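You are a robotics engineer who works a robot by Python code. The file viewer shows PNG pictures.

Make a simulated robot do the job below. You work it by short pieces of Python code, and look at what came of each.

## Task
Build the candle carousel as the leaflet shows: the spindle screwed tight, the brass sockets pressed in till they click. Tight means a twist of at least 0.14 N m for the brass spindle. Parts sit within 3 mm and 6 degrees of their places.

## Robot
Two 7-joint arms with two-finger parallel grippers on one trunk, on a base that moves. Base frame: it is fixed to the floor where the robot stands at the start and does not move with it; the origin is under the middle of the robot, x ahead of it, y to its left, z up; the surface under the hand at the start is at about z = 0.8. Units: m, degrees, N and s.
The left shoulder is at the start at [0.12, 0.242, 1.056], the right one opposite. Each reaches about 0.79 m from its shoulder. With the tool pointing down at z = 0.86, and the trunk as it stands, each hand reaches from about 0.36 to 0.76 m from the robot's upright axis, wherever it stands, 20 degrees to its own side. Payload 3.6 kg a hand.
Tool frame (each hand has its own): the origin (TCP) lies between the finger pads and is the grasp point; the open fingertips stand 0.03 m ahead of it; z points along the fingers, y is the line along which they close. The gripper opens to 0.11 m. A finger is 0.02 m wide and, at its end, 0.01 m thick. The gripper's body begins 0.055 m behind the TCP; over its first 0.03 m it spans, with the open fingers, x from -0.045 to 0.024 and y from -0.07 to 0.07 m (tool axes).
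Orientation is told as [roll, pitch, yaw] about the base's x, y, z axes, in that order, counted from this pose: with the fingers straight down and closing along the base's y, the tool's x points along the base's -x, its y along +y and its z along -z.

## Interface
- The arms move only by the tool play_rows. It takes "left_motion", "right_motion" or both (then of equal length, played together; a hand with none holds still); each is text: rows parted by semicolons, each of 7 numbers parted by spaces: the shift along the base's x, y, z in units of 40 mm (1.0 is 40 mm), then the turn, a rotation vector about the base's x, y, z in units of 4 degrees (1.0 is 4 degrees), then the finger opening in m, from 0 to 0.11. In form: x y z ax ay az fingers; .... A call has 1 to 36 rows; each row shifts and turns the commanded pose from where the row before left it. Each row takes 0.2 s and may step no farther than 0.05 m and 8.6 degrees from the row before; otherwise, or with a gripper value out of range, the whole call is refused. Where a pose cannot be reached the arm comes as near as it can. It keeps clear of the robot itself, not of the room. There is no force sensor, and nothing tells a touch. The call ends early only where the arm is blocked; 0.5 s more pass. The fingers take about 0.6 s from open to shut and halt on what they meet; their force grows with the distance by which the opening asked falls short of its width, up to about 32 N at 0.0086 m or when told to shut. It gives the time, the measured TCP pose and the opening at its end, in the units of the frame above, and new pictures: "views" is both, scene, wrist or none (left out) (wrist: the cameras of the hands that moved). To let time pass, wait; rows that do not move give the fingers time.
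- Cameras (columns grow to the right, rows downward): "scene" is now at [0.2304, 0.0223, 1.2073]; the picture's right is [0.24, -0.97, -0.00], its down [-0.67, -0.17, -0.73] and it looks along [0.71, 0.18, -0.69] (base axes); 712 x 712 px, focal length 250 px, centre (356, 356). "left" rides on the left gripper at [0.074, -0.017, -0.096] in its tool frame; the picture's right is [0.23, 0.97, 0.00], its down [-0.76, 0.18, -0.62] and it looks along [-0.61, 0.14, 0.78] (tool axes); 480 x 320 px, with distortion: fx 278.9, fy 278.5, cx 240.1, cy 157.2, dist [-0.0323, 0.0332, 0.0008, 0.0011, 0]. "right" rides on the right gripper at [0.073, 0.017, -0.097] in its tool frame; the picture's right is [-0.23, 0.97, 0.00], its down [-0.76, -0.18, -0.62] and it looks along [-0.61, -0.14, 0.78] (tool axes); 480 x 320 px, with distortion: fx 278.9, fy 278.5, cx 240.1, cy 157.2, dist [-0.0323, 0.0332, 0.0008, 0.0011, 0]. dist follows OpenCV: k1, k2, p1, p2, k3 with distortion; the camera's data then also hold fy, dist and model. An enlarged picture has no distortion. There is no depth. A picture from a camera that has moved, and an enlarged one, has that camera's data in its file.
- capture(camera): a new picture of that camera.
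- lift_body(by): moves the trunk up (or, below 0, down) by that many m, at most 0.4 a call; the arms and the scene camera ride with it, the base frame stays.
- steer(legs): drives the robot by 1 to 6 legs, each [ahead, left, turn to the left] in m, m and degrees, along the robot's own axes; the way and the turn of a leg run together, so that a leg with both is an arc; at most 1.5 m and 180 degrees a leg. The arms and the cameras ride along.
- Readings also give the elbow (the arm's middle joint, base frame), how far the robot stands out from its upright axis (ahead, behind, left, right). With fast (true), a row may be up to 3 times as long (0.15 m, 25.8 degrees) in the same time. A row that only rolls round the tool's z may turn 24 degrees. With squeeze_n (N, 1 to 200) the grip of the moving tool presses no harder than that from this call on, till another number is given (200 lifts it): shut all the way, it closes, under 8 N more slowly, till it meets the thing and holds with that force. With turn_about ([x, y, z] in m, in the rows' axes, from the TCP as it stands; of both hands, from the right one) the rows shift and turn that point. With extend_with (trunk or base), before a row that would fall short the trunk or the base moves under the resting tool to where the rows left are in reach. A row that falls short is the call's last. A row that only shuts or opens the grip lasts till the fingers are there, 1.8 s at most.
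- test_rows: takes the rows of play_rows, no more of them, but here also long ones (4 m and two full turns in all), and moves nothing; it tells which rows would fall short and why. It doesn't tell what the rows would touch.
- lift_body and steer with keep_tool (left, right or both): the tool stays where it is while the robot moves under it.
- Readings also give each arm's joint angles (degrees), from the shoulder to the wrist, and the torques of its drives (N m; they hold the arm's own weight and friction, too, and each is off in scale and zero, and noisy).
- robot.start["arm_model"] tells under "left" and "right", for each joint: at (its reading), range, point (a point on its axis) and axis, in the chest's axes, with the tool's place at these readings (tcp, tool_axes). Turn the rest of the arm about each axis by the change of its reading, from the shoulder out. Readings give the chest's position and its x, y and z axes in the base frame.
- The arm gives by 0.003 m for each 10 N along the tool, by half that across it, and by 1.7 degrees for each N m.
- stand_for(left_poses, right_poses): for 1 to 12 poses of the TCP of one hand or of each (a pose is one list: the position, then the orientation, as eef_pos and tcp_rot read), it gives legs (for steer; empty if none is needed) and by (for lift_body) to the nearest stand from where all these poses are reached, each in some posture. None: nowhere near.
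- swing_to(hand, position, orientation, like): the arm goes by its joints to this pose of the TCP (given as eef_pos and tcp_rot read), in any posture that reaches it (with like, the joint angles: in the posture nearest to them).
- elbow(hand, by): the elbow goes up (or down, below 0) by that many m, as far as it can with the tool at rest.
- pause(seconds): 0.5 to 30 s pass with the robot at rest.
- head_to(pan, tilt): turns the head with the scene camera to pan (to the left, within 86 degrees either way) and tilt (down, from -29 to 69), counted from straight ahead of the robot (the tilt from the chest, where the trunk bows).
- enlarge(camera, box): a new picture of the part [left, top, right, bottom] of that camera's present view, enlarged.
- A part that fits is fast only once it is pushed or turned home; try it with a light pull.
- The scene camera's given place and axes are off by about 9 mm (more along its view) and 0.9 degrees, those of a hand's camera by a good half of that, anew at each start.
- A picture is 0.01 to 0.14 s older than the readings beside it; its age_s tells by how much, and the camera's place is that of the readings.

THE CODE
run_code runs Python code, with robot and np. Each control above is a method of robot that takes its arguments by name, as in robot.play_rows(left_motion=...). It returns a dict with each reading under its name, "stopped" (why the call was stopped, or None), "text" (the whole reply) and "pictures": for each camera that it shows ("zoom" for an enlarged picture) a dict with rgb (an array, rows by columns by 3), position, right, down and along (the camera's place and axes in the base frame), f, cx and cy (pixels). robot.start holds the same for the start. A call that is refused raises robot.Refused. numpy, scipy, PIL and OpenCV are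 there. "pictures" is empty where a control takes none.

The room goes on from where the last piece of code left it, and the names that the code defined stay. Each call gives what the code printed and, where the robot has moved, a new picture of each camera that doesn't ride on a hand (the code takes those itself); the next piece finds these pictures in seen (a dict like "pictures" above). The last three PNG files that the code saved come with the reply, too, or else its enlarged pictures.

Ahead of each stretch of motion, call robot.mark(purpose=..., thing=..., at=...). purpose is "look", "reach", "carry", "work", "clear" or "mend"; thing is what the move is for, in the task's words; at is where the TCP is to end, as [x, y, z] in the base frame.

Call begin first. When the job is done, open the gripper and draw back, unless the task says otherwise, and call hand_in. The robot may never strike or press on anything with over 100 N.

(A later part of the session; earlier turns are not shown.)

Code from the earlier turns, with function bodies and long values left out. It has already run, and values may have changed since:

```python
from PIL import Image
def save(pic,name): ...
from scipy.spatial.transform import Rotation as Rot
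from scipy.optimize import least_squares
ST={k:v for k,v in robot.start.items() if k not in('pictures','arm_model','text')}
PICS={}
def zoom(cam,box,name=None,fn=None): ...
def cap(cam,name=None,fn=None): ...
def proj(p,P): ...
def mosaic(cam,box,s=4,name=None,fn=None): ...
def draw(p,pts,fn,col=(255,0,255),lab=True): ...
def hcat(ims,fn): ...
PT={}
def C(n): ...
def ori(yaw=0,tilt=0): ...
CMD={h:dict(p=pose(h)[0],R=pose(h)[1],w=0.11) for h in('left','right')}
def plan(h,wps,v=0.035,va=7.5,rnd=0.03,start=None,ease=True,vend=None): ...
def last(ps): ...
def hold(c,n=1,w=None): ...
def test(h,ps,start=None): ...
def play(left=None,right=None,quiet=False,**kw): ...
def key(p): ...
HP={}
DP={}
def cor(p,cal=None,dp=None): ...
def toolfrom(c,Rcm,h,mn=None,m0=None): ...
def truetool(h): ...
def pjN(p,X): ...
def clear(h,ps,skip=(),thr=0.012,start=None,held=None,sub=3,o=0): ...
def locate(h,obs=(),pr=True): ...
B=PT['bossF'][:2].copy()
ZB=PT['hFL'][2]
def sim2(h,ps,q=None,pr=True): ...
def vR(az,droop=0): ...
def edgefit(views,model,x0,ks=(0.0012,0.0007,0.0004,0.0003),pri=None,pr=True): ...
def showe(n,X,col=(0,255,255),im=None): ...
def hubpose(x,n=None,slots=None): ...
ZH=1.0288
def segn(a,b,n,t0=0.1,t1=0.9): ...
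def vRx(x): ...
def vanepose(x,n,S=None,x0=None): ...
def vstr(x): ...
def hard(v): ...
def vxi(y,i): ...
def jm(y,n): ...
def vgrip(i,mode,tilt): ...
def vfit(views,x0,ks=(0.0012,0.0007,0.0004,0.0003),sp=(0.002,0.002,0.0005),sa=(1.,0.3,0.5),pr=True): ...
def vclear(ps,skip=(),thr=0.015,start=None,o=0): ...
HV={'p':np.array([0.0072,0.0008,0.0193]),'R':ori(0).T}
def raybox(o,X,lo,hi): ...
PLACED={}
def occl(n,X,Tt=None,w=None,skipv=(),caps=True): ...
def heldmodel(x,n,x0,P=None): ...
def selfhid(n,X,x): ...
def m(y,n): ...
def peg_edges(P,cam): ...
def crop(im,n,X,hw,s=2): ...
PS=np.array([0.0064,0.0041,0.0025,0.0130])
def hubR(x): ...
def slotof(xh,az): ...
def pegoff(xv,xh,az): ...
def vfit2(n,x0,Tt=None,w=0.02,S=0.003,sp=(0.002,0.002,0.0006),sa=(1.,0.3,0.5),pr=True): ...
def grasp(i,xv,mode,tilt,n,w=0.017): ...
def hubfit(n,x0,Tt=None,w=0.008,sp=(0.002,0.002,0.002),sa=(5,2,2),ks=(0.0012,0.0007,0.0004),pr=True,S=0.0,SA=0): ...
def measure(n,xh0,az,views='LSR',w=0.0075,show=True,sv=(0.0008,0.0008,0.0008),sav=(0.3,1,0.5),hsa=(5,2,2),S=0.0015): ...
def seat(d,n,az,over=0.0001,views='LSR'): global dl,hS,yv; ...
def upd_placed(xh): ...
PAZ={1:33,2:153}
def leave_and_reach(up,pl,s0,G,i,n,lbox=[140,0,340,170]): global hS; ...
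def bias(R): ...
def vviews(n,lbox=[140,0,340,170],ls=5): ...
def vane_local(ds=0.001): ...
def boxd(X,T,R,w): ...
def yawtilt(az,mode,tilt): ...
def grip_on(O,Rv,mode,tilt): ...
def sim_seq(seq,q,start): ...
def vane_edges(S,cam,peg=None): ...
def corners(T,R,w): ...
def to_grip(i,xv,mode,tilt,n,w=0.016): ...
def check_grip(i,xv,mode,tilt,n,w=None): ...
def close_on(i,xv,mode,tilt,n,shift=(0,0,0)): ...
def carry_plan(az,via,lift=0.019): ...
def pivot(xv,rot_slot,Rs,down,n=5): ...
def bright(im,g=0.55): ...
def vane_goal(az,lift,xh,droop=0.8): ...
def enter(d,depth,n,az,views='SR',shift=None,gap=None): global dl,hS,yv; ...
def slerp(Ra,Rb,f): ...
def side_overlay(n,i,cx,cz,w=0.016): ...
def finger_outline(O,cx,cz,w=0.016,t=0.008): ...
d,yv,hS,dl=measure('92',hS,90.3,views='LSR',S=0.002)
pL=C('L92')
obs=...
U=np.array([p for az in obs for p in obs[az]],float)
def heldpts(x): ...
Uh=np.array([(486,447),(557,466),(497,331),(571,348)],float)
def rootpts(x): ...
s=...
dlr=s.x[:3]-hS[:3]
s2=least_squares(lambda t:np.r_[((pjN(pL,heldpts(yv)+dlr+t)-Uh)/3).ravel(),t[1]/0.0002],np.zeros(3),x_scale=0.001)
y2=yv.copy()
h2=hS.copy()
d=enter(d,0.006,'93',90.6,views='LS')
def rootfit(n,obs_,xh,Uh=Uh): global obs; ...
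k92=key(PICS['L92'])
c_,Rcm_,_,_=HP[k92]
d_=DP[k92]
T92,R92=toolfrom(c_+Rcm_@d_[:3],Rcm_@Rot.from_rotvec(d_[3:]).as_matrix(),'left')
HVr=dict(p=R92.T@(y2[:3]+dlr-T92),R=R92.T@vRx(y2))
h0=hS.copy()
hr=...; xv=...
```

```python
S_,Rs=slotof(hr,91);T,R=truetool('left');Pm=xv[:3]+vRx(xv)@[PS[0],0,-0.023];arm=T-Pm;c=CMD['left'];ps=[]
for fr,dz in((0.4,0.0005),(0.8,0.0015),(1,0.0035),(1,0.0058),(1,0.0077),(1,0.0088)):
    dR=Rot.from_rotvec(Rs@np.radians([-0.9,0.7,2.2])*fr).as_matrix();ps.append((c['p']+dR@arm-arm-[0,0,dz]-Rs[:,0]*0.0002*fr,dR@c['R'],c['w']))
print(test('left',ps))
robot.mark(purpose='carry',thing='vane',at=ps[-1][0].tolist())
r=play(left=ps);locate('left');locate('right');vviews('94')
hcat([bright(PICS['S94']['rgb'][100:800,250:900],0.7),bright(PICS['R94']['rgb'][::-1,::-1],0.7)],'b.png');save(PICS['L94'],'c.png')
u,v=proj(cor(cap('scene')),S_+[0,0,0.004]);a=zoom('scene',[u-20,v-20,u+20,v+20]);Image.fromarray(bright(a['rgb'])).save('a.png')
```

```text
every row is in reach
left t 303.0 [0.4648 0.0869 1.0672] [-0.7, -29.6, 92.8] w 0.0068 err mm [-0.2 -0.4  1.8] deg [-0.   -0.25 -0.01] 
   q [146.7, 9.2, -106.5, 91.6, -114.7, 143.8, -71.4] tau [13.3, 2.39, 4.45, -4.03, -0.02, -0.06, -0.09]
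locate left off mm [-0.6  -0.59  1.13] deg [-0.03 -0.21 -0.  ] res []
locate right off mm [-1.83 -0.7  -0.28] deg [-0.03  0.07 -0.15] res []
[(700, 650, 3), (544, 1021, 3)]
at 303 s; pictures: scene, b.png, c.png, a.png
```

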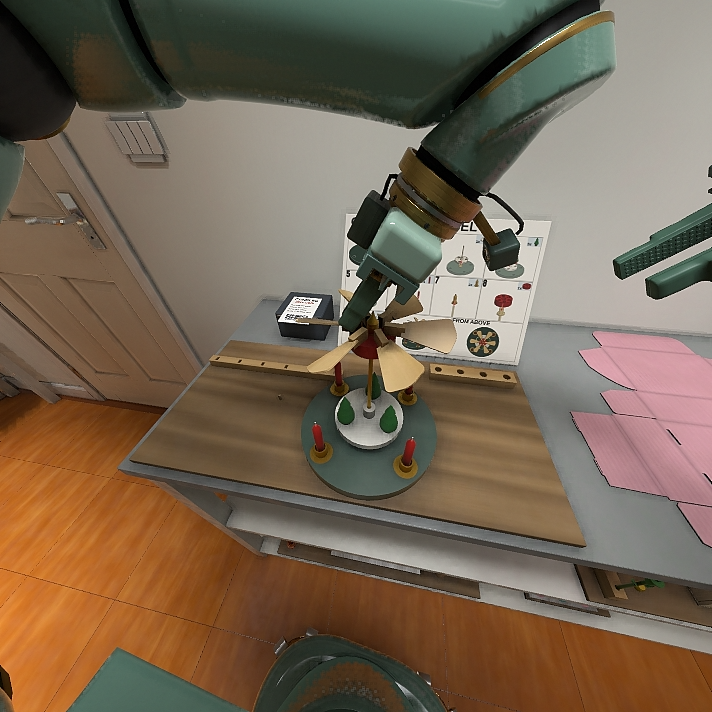

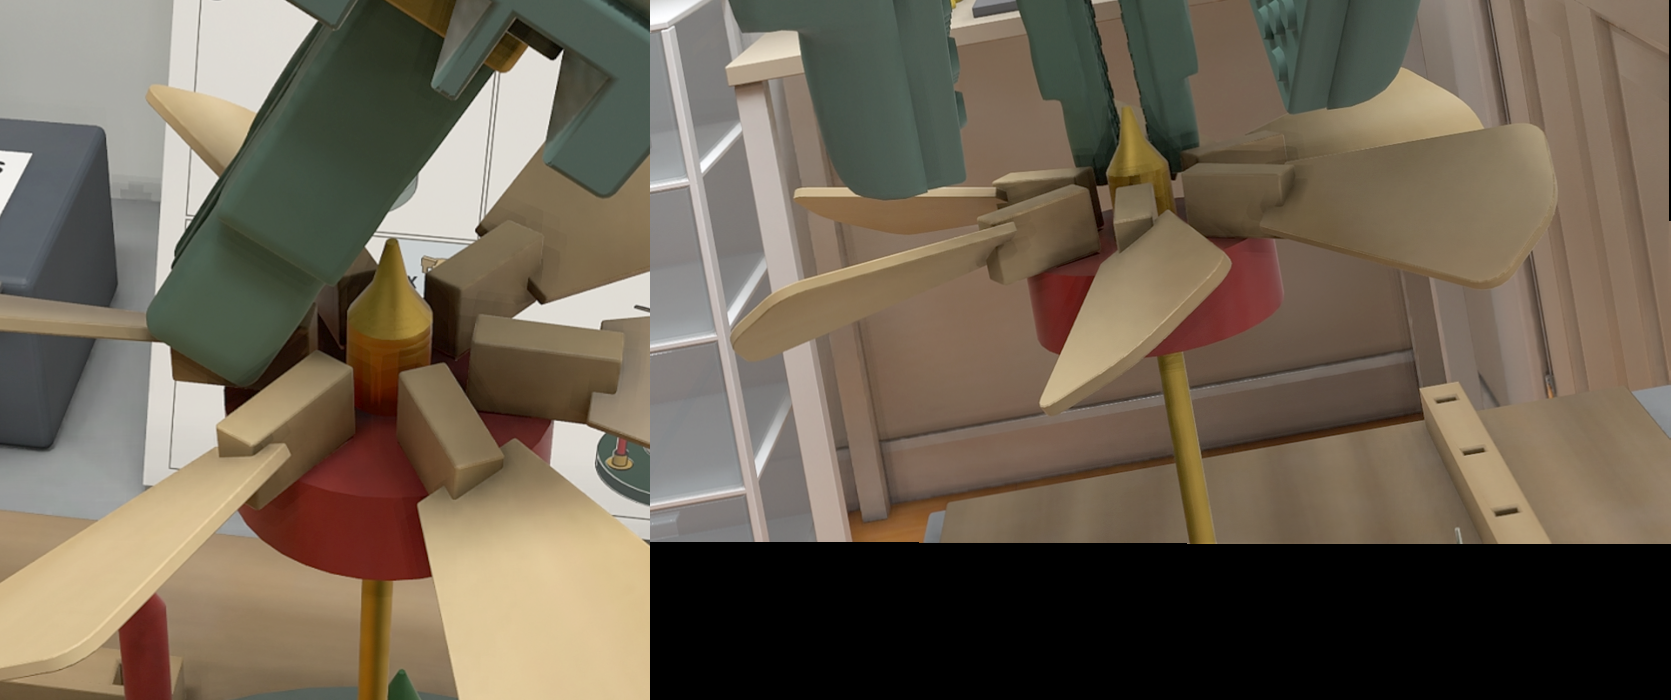

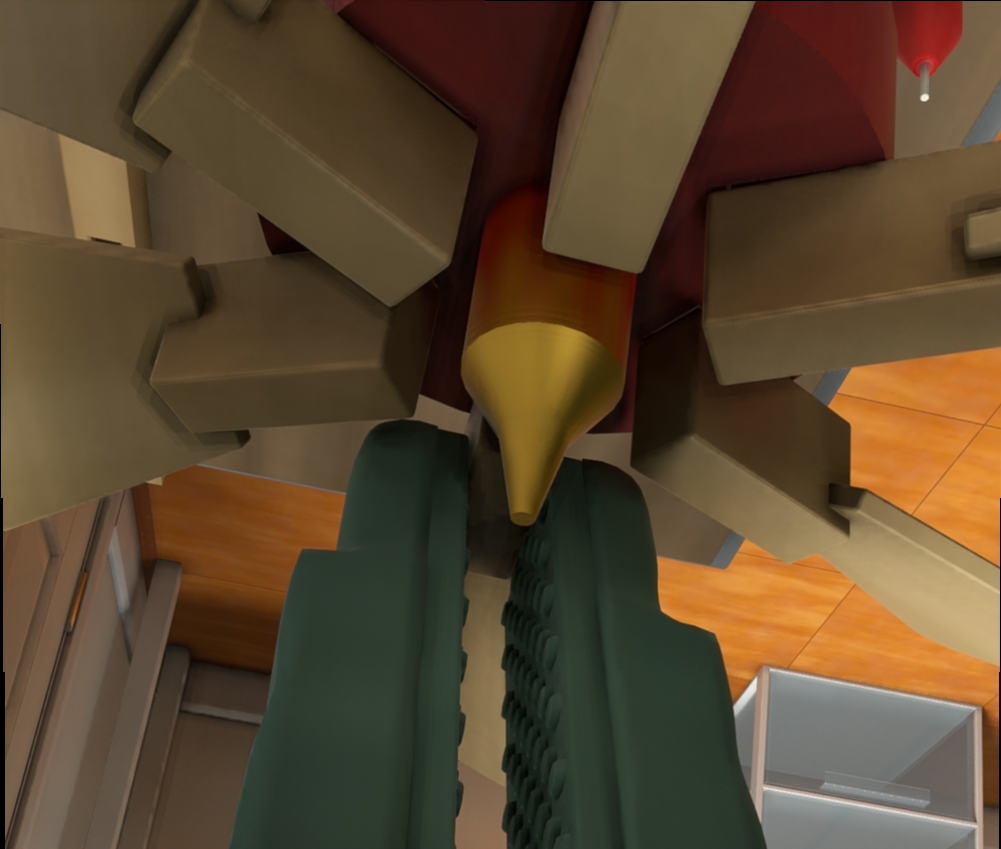

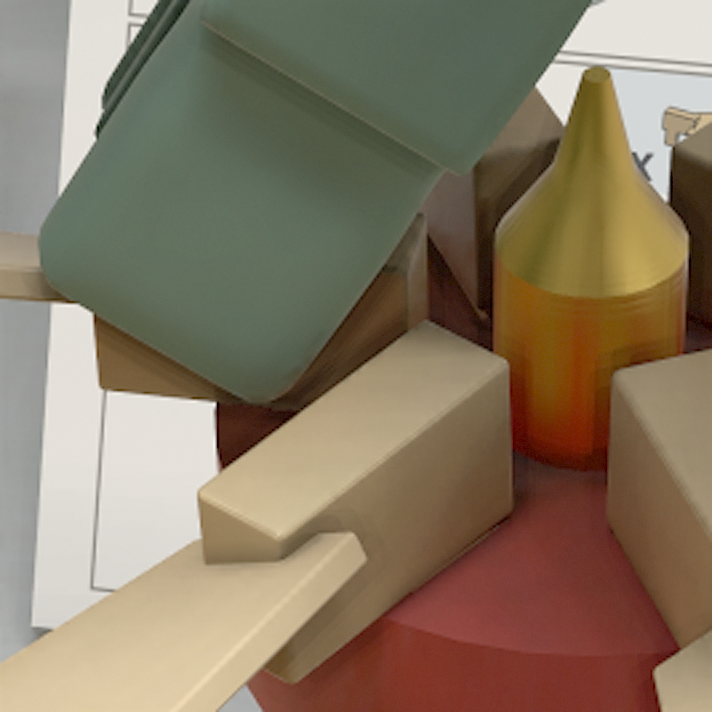

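```python
hr2,xv2,dd=rootfit('L94',{30:[(381,366),(414,417)],150:[(631,468),(692,433)],210:[(722,386),(703,322)],270:[(641,274),(543,248)],330:[(449,263),(392,308)]},hr)
hS[3]=hr2[3];hS[4:]=hr2[4:];upd_placed(hS)
T,R=truetool('left');HV['p']=HVr['p'].copy();HV['R']=HVr['R'].copy();DL=hr2[:3]-hS[:3]
d,yv,hS,dl=measure('94',hS,93,views='S',S=0.0,hsa=(0.3,1,1),sv=(0.0004,0.0006,0.001))
```

```text
hub [-1.78 -1.27 -1.21] [32.96 -0.96 -0.37] [-0.1 -0.7  0.1  0.6 -0.2 -0.4  0.4  0.6 -0.2 -0.4  0.3  0.4 -0.3 -0.4 -0.4  0.4  0.7 -0.1 -0.3  0.   0.1  0.  -0.2]
peg end - slot mm: base [ -0.02  -0.87 -12.21] slot frame [ -0.66   0.13 -12.22] turn (slot frame) deg [ 0.44  0.26 -0.64]
hub S94 d mm [ 0.06 -0.63 -0.32] az,tilt [33.24 -0.82 -1.63] pts 28 good 0.82
vane O [0.4661 0.0846 1.0447] az/droop/roll [92.3   2.49  0.35] shift from prior mm [ 0.19 -0.01  1.81] pts {'S94': 52} dl [-1.99 -0.25 -0.81]
peg end - slot mm: base [  0.32  -1.87 -10.62] slot frame [ -1.71   0.08 -10.65] turn (slot frame) deg [ 1.95  1.58 -0.89]
[(640, 640, 3)]
at 303 s; pictures: a.png
```

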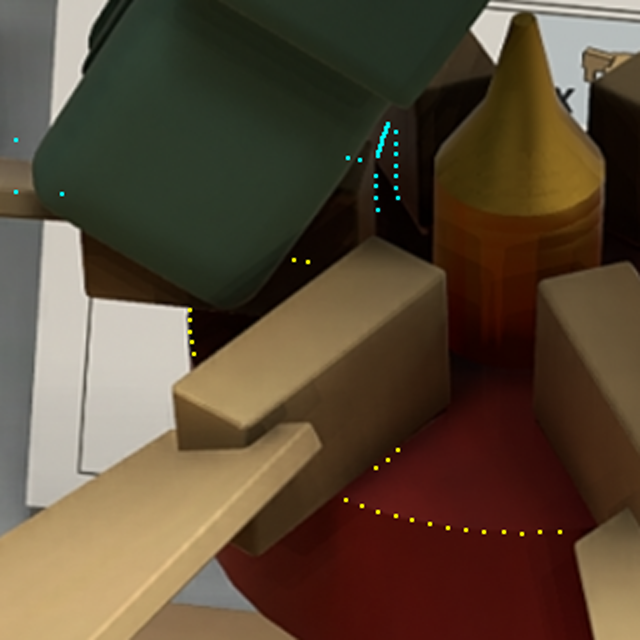

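```python
PICS['S94z']=a;pz=C('S94z')
h3=np.r_[B[0]+0.0001,B[1]-0.0007,ZH-0.0005,hr2[3:]]
S_,Rs=slotof(h3,93);O=S_+Rs@[-0.0058,0,0.0139]
pts={'seat':O+Rs@[0.0236,0.004,-0.0139],'in':O+Rs@[0,0.004,0]}
print({k:proj(pz,v).round() for k,v in pts.items()}, 'px per mm up',proj(pz,pts['seat']+[0,0,0.001])-proj(pz,pts['seat']),'px per mm +x',proj(pz,pts['seat']+[0.001,0,0])-proj(pz,pts['seat']))
e=Rot.from_matrix(Rs).as_euler('yxz');xm=np.r_[O,e[2]*0.02,e[0]*0.02,e[1]*0.02]
im=bright(pz['rgb']);im=showe('S94z',hubpose(h3)[0][:120],(255,255,0),im=im)
for az in(153,213):
    S2,R2=slotof(h3,az);e=Rot.from_matrix(R2@vR(0,2)).as_euler('yxz');im=showe('S94z',vanepose(np.r_[S2+R2@[-0.0053,0,0.0143],e[2]*0.02,e[0]*0.02,e[1]*0.02],'S94z')[0],(0,255,0),im=im)
im=showe('S94z',np.vstack([vanepose(xm,'S94z')[0],segn(pts['seat'],pts['seat']+Rs@[0,0,0.008],12,0,1)[0],segn(pts['seat'],pts['seat']-Rs@[0.008,0,0],12,0,1)[0]]),im=im);Image.fromarray(im).save('a.png')
```

```text
{'seat': array([ 99., 386.]), 'in': array([405., 265.])} px per mm up [ -0.6253 -10.6703] px per mm +x [ 3.8937 -7.7877]
at 303 s; pictures: a.png
```

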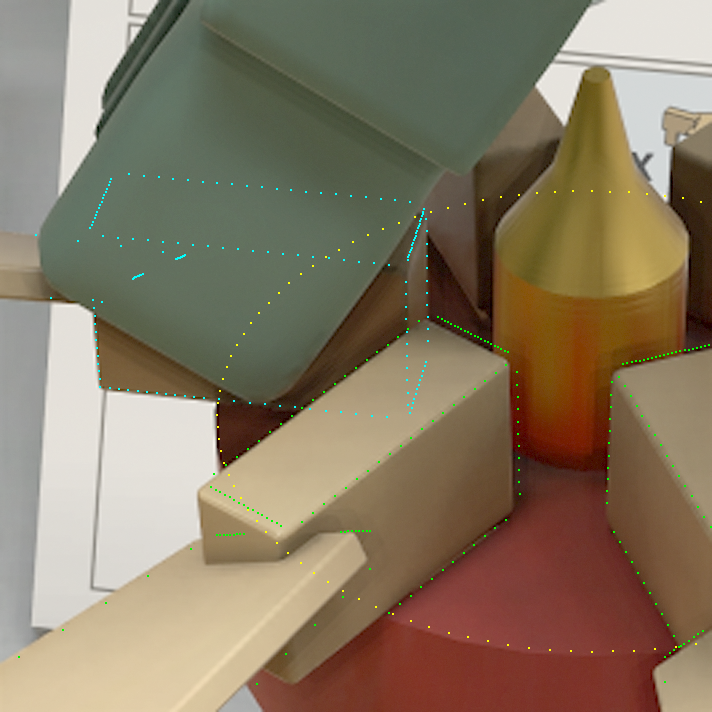

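```python
hS=h3.copy();PAZ[6]=93;PLACED[6]=xm;upd_placed(hS)
cL=CMD['left'];s0=dict(p=cL['p'],R=cL['R'],w=0.0115)
Tend=np.array([0.45,0.33,1.12])
pl=plan('left',[(cL['p']+[0,0,0.035],None,None)],start=s0,v=0.016)[:-1]
pl=pl+plan('left',[(cL['p']+[0,0.005,0.055],None,None),(np.r_[0.46,0.18,1.135],ori(92,12),0.04),(Tend,ori(90,0),0.09)],start=last(pl),v=0.03,rnd=0.025)
clear('left',pl,start=s0,thr=0.04);sim2('left',pl);tx=test('left',hold(s0)+pl);print(tx)
if 'every row' in tx:
    L_=hold(s0)+pl;cR=CMD['right'];n=len(L_)
    robot.mark(purpose='clear',thing='vane',at=Tend.tolist())
    r=play(left=L_[:1],quiet=True)
    Rr=[(cR['p'],cR['R'],float(w_)) for w_ in np.r_[np.full(n-6,0.026),np.linspace(0.04,0.09,5)]]
    r=play(left=L_[1:],right=Rr)
    vviews('95');save(PICS['S95'],'b.png');Image.fromarray(PICS['R95']['rgb'][::-1,::-1]).save('c.png')
```

```text
clearance left 14 rows: {'rod-tip': (np.float64(18.2), 0), 'rod-fing': (np.float64(27.1), 0), 'cap-tip': (np.float64(8.7), 0), 'cap-fing': (np.float64(7.7), 0), 'hub-tip': (np.float64(8.0), 0), 'hub-fing': (np.float64(29.1), 0), 'p1-tip': (np.float64(3.0), 0), 'p1-fing': (np.float64(15.8), 0), 'p2-tip': (np.float64(2.8), 0), 'p2-fing': (np.float64(15.8), 0), 'p3-tip': (np.float64(26.0), 0), 'p3-fing': (np.float64(25.2), 0), 'p4-tip': (np.float64(17.5), 0), 'p4-fing': (np.float64(18.6), 0), 'p5-tip': (np.float64(17.7), 0), 'p5-fing': (np.float64(18.7), 0), 'p6-tip': (np.float64(1.3), 0), 'p6-fing': (np.float64(16.8), 0)}
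pred q [ 159.   59. -110.  102. -114.  142. -102.] min margin 11 elbow [0.24 0.5  1.2 ] arm clearance {}
every row is in reach
left t 306.9 [0.4504 0.3315 1.1202] [0.0, 0.1, 90.3] w 0.0897 err mm [0.4 1.5 0.2] deg [-0.1 -0.   0.3] 
   q [160.7, 58.6, -111.9, 101.2, -113.1, 141.4, -101.8] tau [10.31, -6.51, 5.19, -2.72, -0.08, -0.06, -0.06]
right t 306.9 [ 0.4935 -0.1706  1.1302] [0.3, -50.1, 102.6] w 0.0897 err mm [-1.5 -0.6  0.2] deg [ 0.05  0.21 -0.17] 
   q [126.3, 53.1, -81.6, 93.1, -65.5, 100.9, 96.5] tau [12.63, -3.96, 7.09, -1.23, 0.49, 0.04, 0.1]
at 307 s; pictures: scene, b.png, c.png
```

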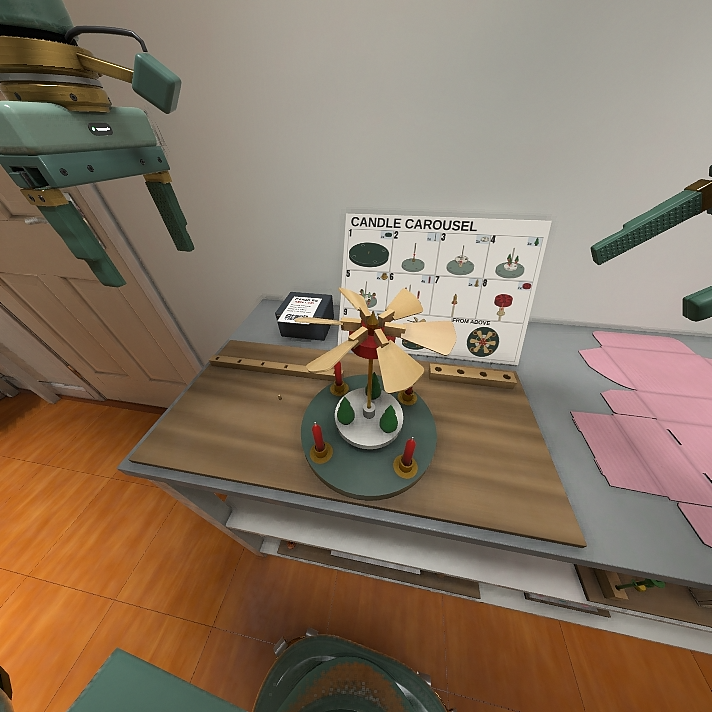

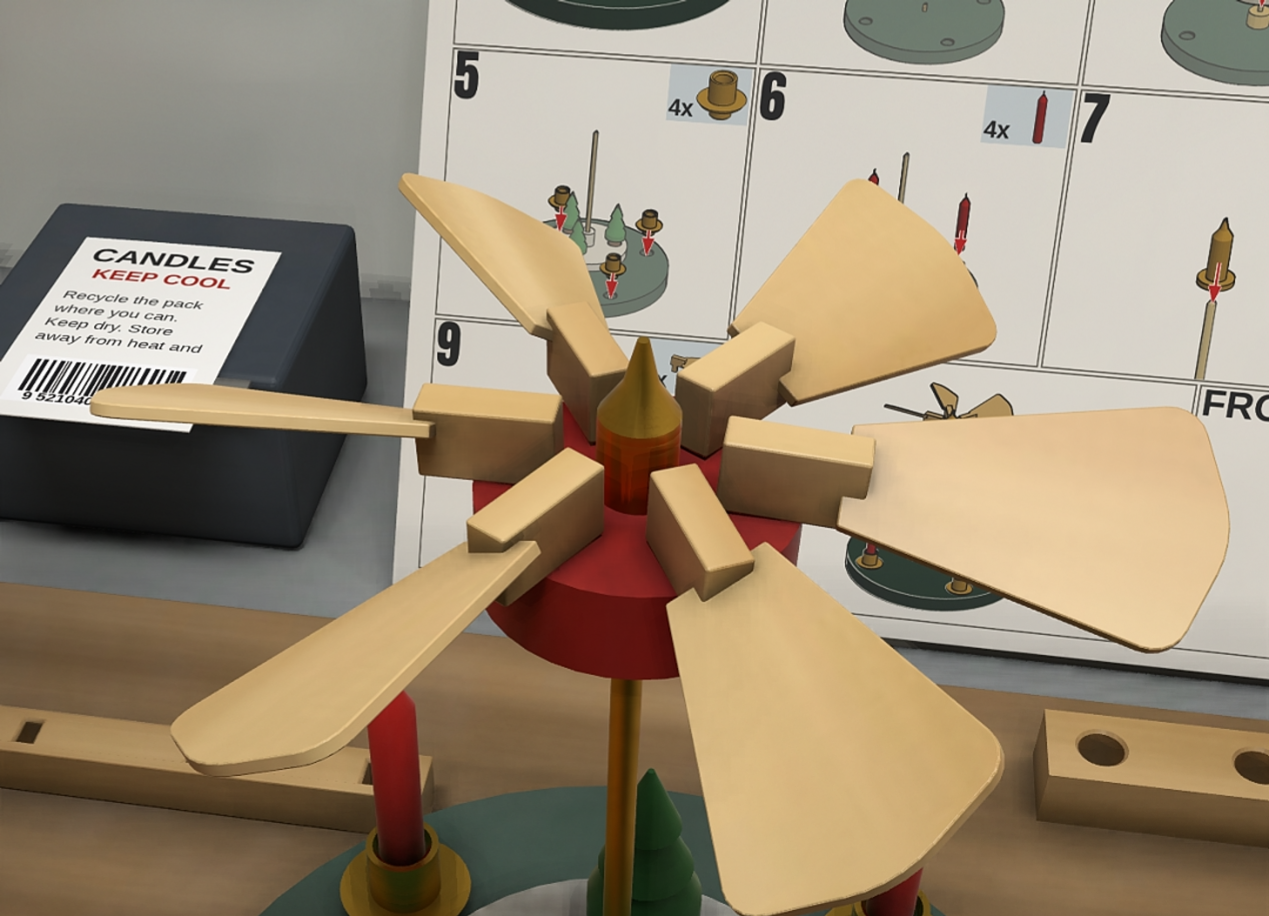

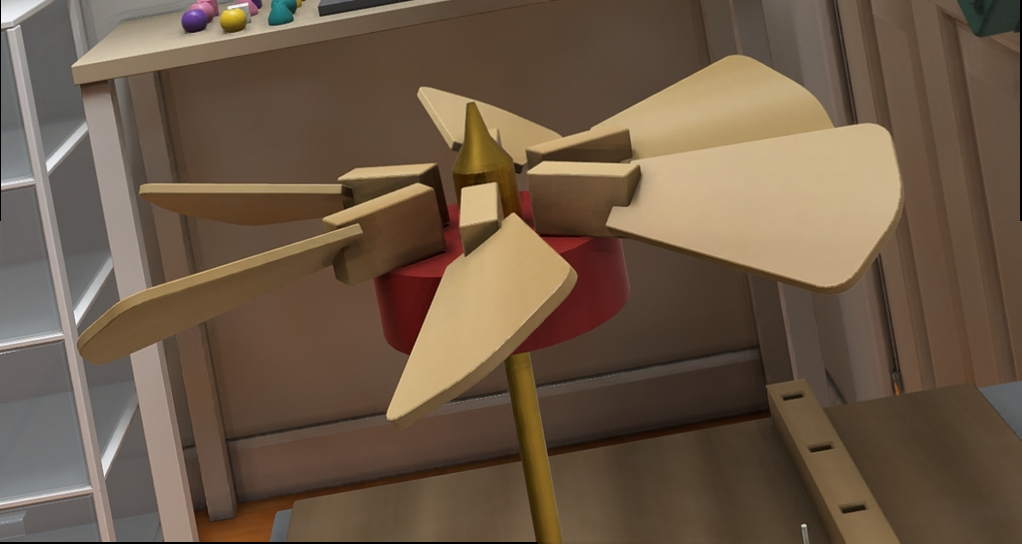

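```python
hF,eS=hubfit('S95',hS,None,sp=(0.0006,0.0006,0.0003),sa=(0.5,1,1));hF[3]=hS[3]
im=showe('S95',eS,(255,255,0));keepP=dict(PLACED)
for k,az in PAZ.items():
    S_,Rs=slotof(hF,az);e=Rot.from_matrix(Rs@vR(0,2)).as_euler('yxz');x0=np.r_[S_+Rs@[-0.0055,0,0.0143],e[2]*0.02,e[0]*0.02,e[1]*0.02]
    X,Tn=vanepose(x0,'S95');keep=~(occl('S95',X,None,None,skipv=(k,))|selfhid('S95',X,x0))
    m=lambda y,n:tuple(a[keep] for a in vanepose(y,'S95',None,x0))
    x=edgefit(['S95'],m,x0,ks=(0.001,0.0006,0.0004),pri=lambda y:hard((y-x0)/np.r_[0.0004,0.0004,0.001,np.radians([1.5,1.5,1.5])*0.02]),pr=False)
    print(k,end=' ');pegoff(x,hF,az);im=showe('S95',m(x,0)[0],im=im)
Image.fromarray(im).save('a.png')
u,v=proj(cor(cap('scene')),np.r_[B[:2],0.86]);mosaic('scene',[u-85,v-75,u+85,v+95],6,'Sfin')
pts={k:np.r_[PT[k][:2],ZB+0.003+0.0844] for k in('hFL','hFR','hNL','hNR')};pts.update({k+'cup':np.r_[PT[k][:2],ZB+0.02] for k in('hNL','hNR')})
draw(C('Sfin'),pts,'b.png',lab=False)
cap('scene',None,'c.png');print(ST['t'],ST['left_width'],ST['right_width'])
```

```text
hub S95 d mm [-0.48 -0.64 -0.58] az,tilt [32.96  0.07 -0.48] pts 22 good 0.86
1 peg end - slot mm: base [  0.81   0.15 -12.92] slot frame [  0.66  -0.27 -12.93] turn (slot frame) deg [-0.08  1.33 -0.63]
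2 peg end - slot mm: base [  0.47   0.29 -12.71] slot frame [ -0.2   -0.41 -12.71] turn (slot frame) deg [-0.63  3.3  -0.88]
3 peg end - slot mm: base [  0.56  -0.06 -13.26] slot frame [  0.1    0.44 -13.26] turn (slot frame) deg [1.12 2.45 0.12]
4 peg end - slot mm: base [ -0.33  -0.79 -12.71] slot frame [ -0.03  -0.92 -12.71] turn (slot frame) deg [-0.79  1.9  -0.87]
5 peg end - slot mm: base [  0.81  -0.04 -13.14] slot frame [ -0.55   0.42 -13.15] turn (slot frame) deg [ 0.72  3.1  -0.85]
6 peg end - slot mm: base [ -0.1    0.84 -12.45] slot frame [  0.84   0.16 -12.45] turn (slot frame) deg [-0.97  0.81 -0.13]
306.9 0.0897 0.0897
at 307 s; pictures: a.png, b.png, c.png
```

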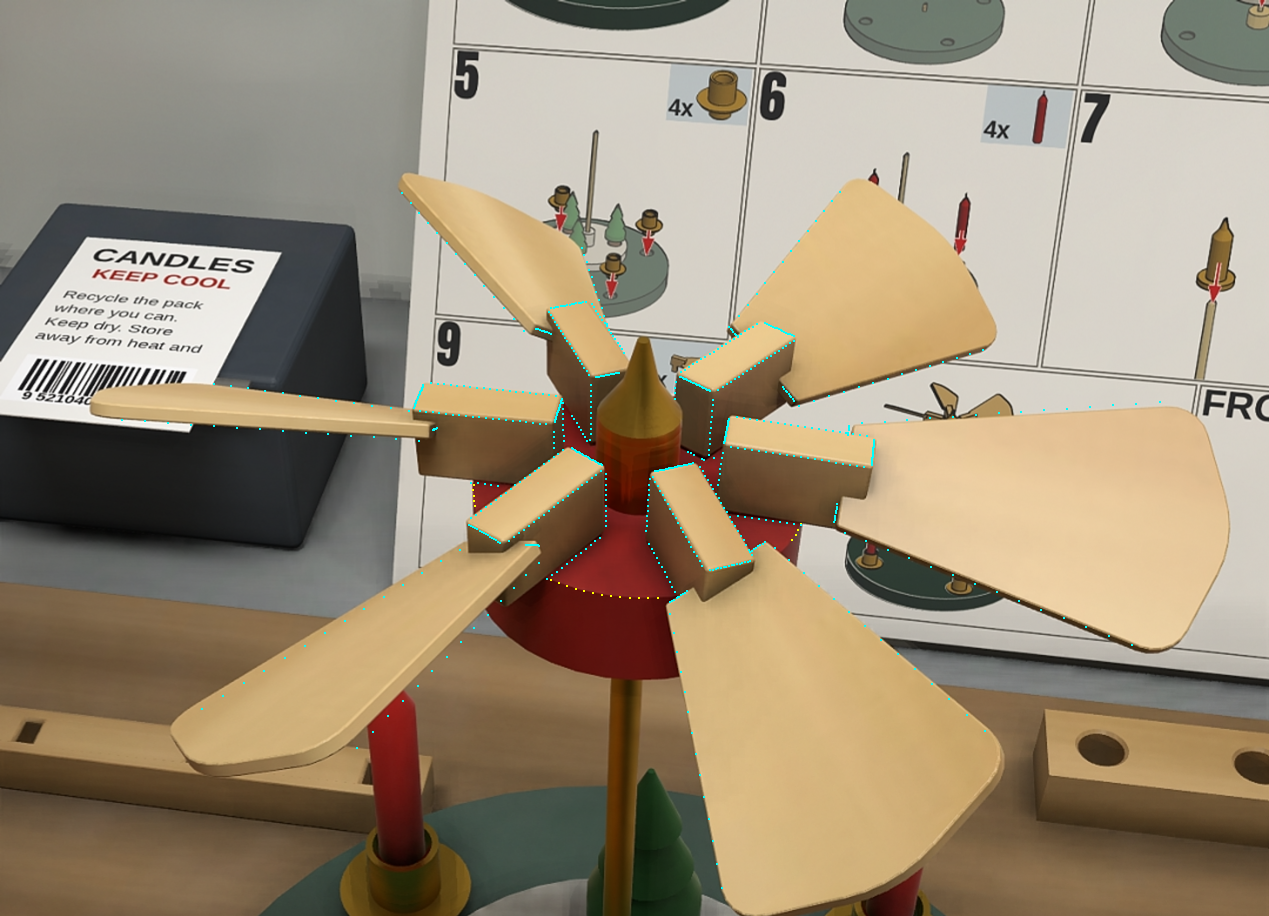

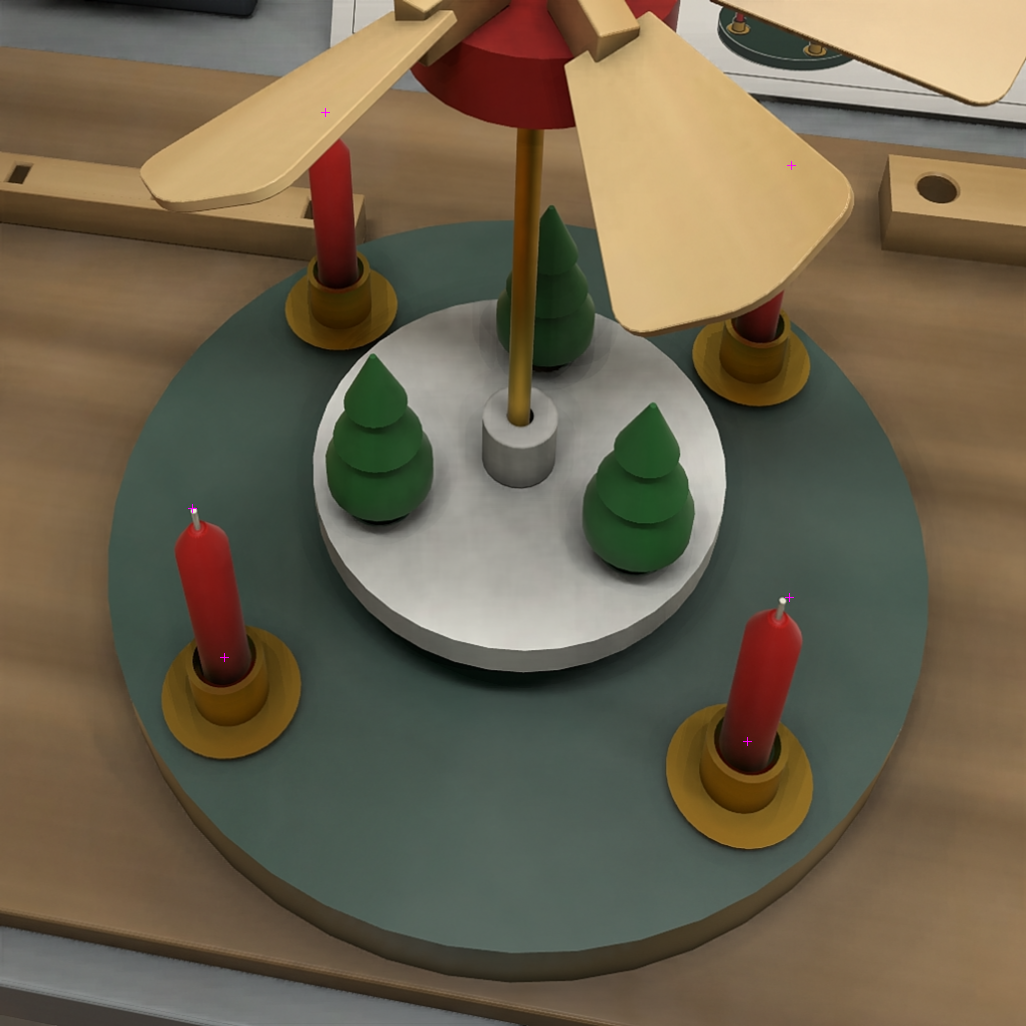

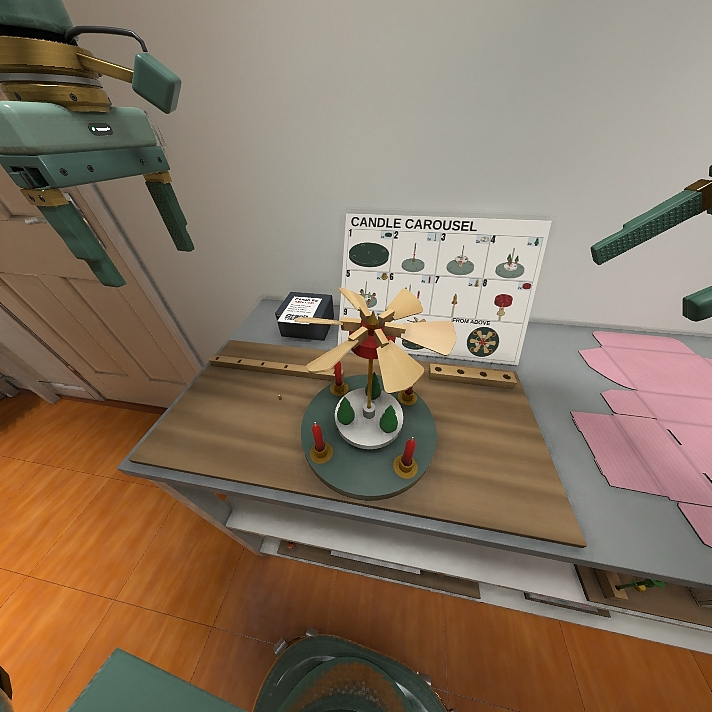

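Request:
hand_in()

```text
Handed in.
```

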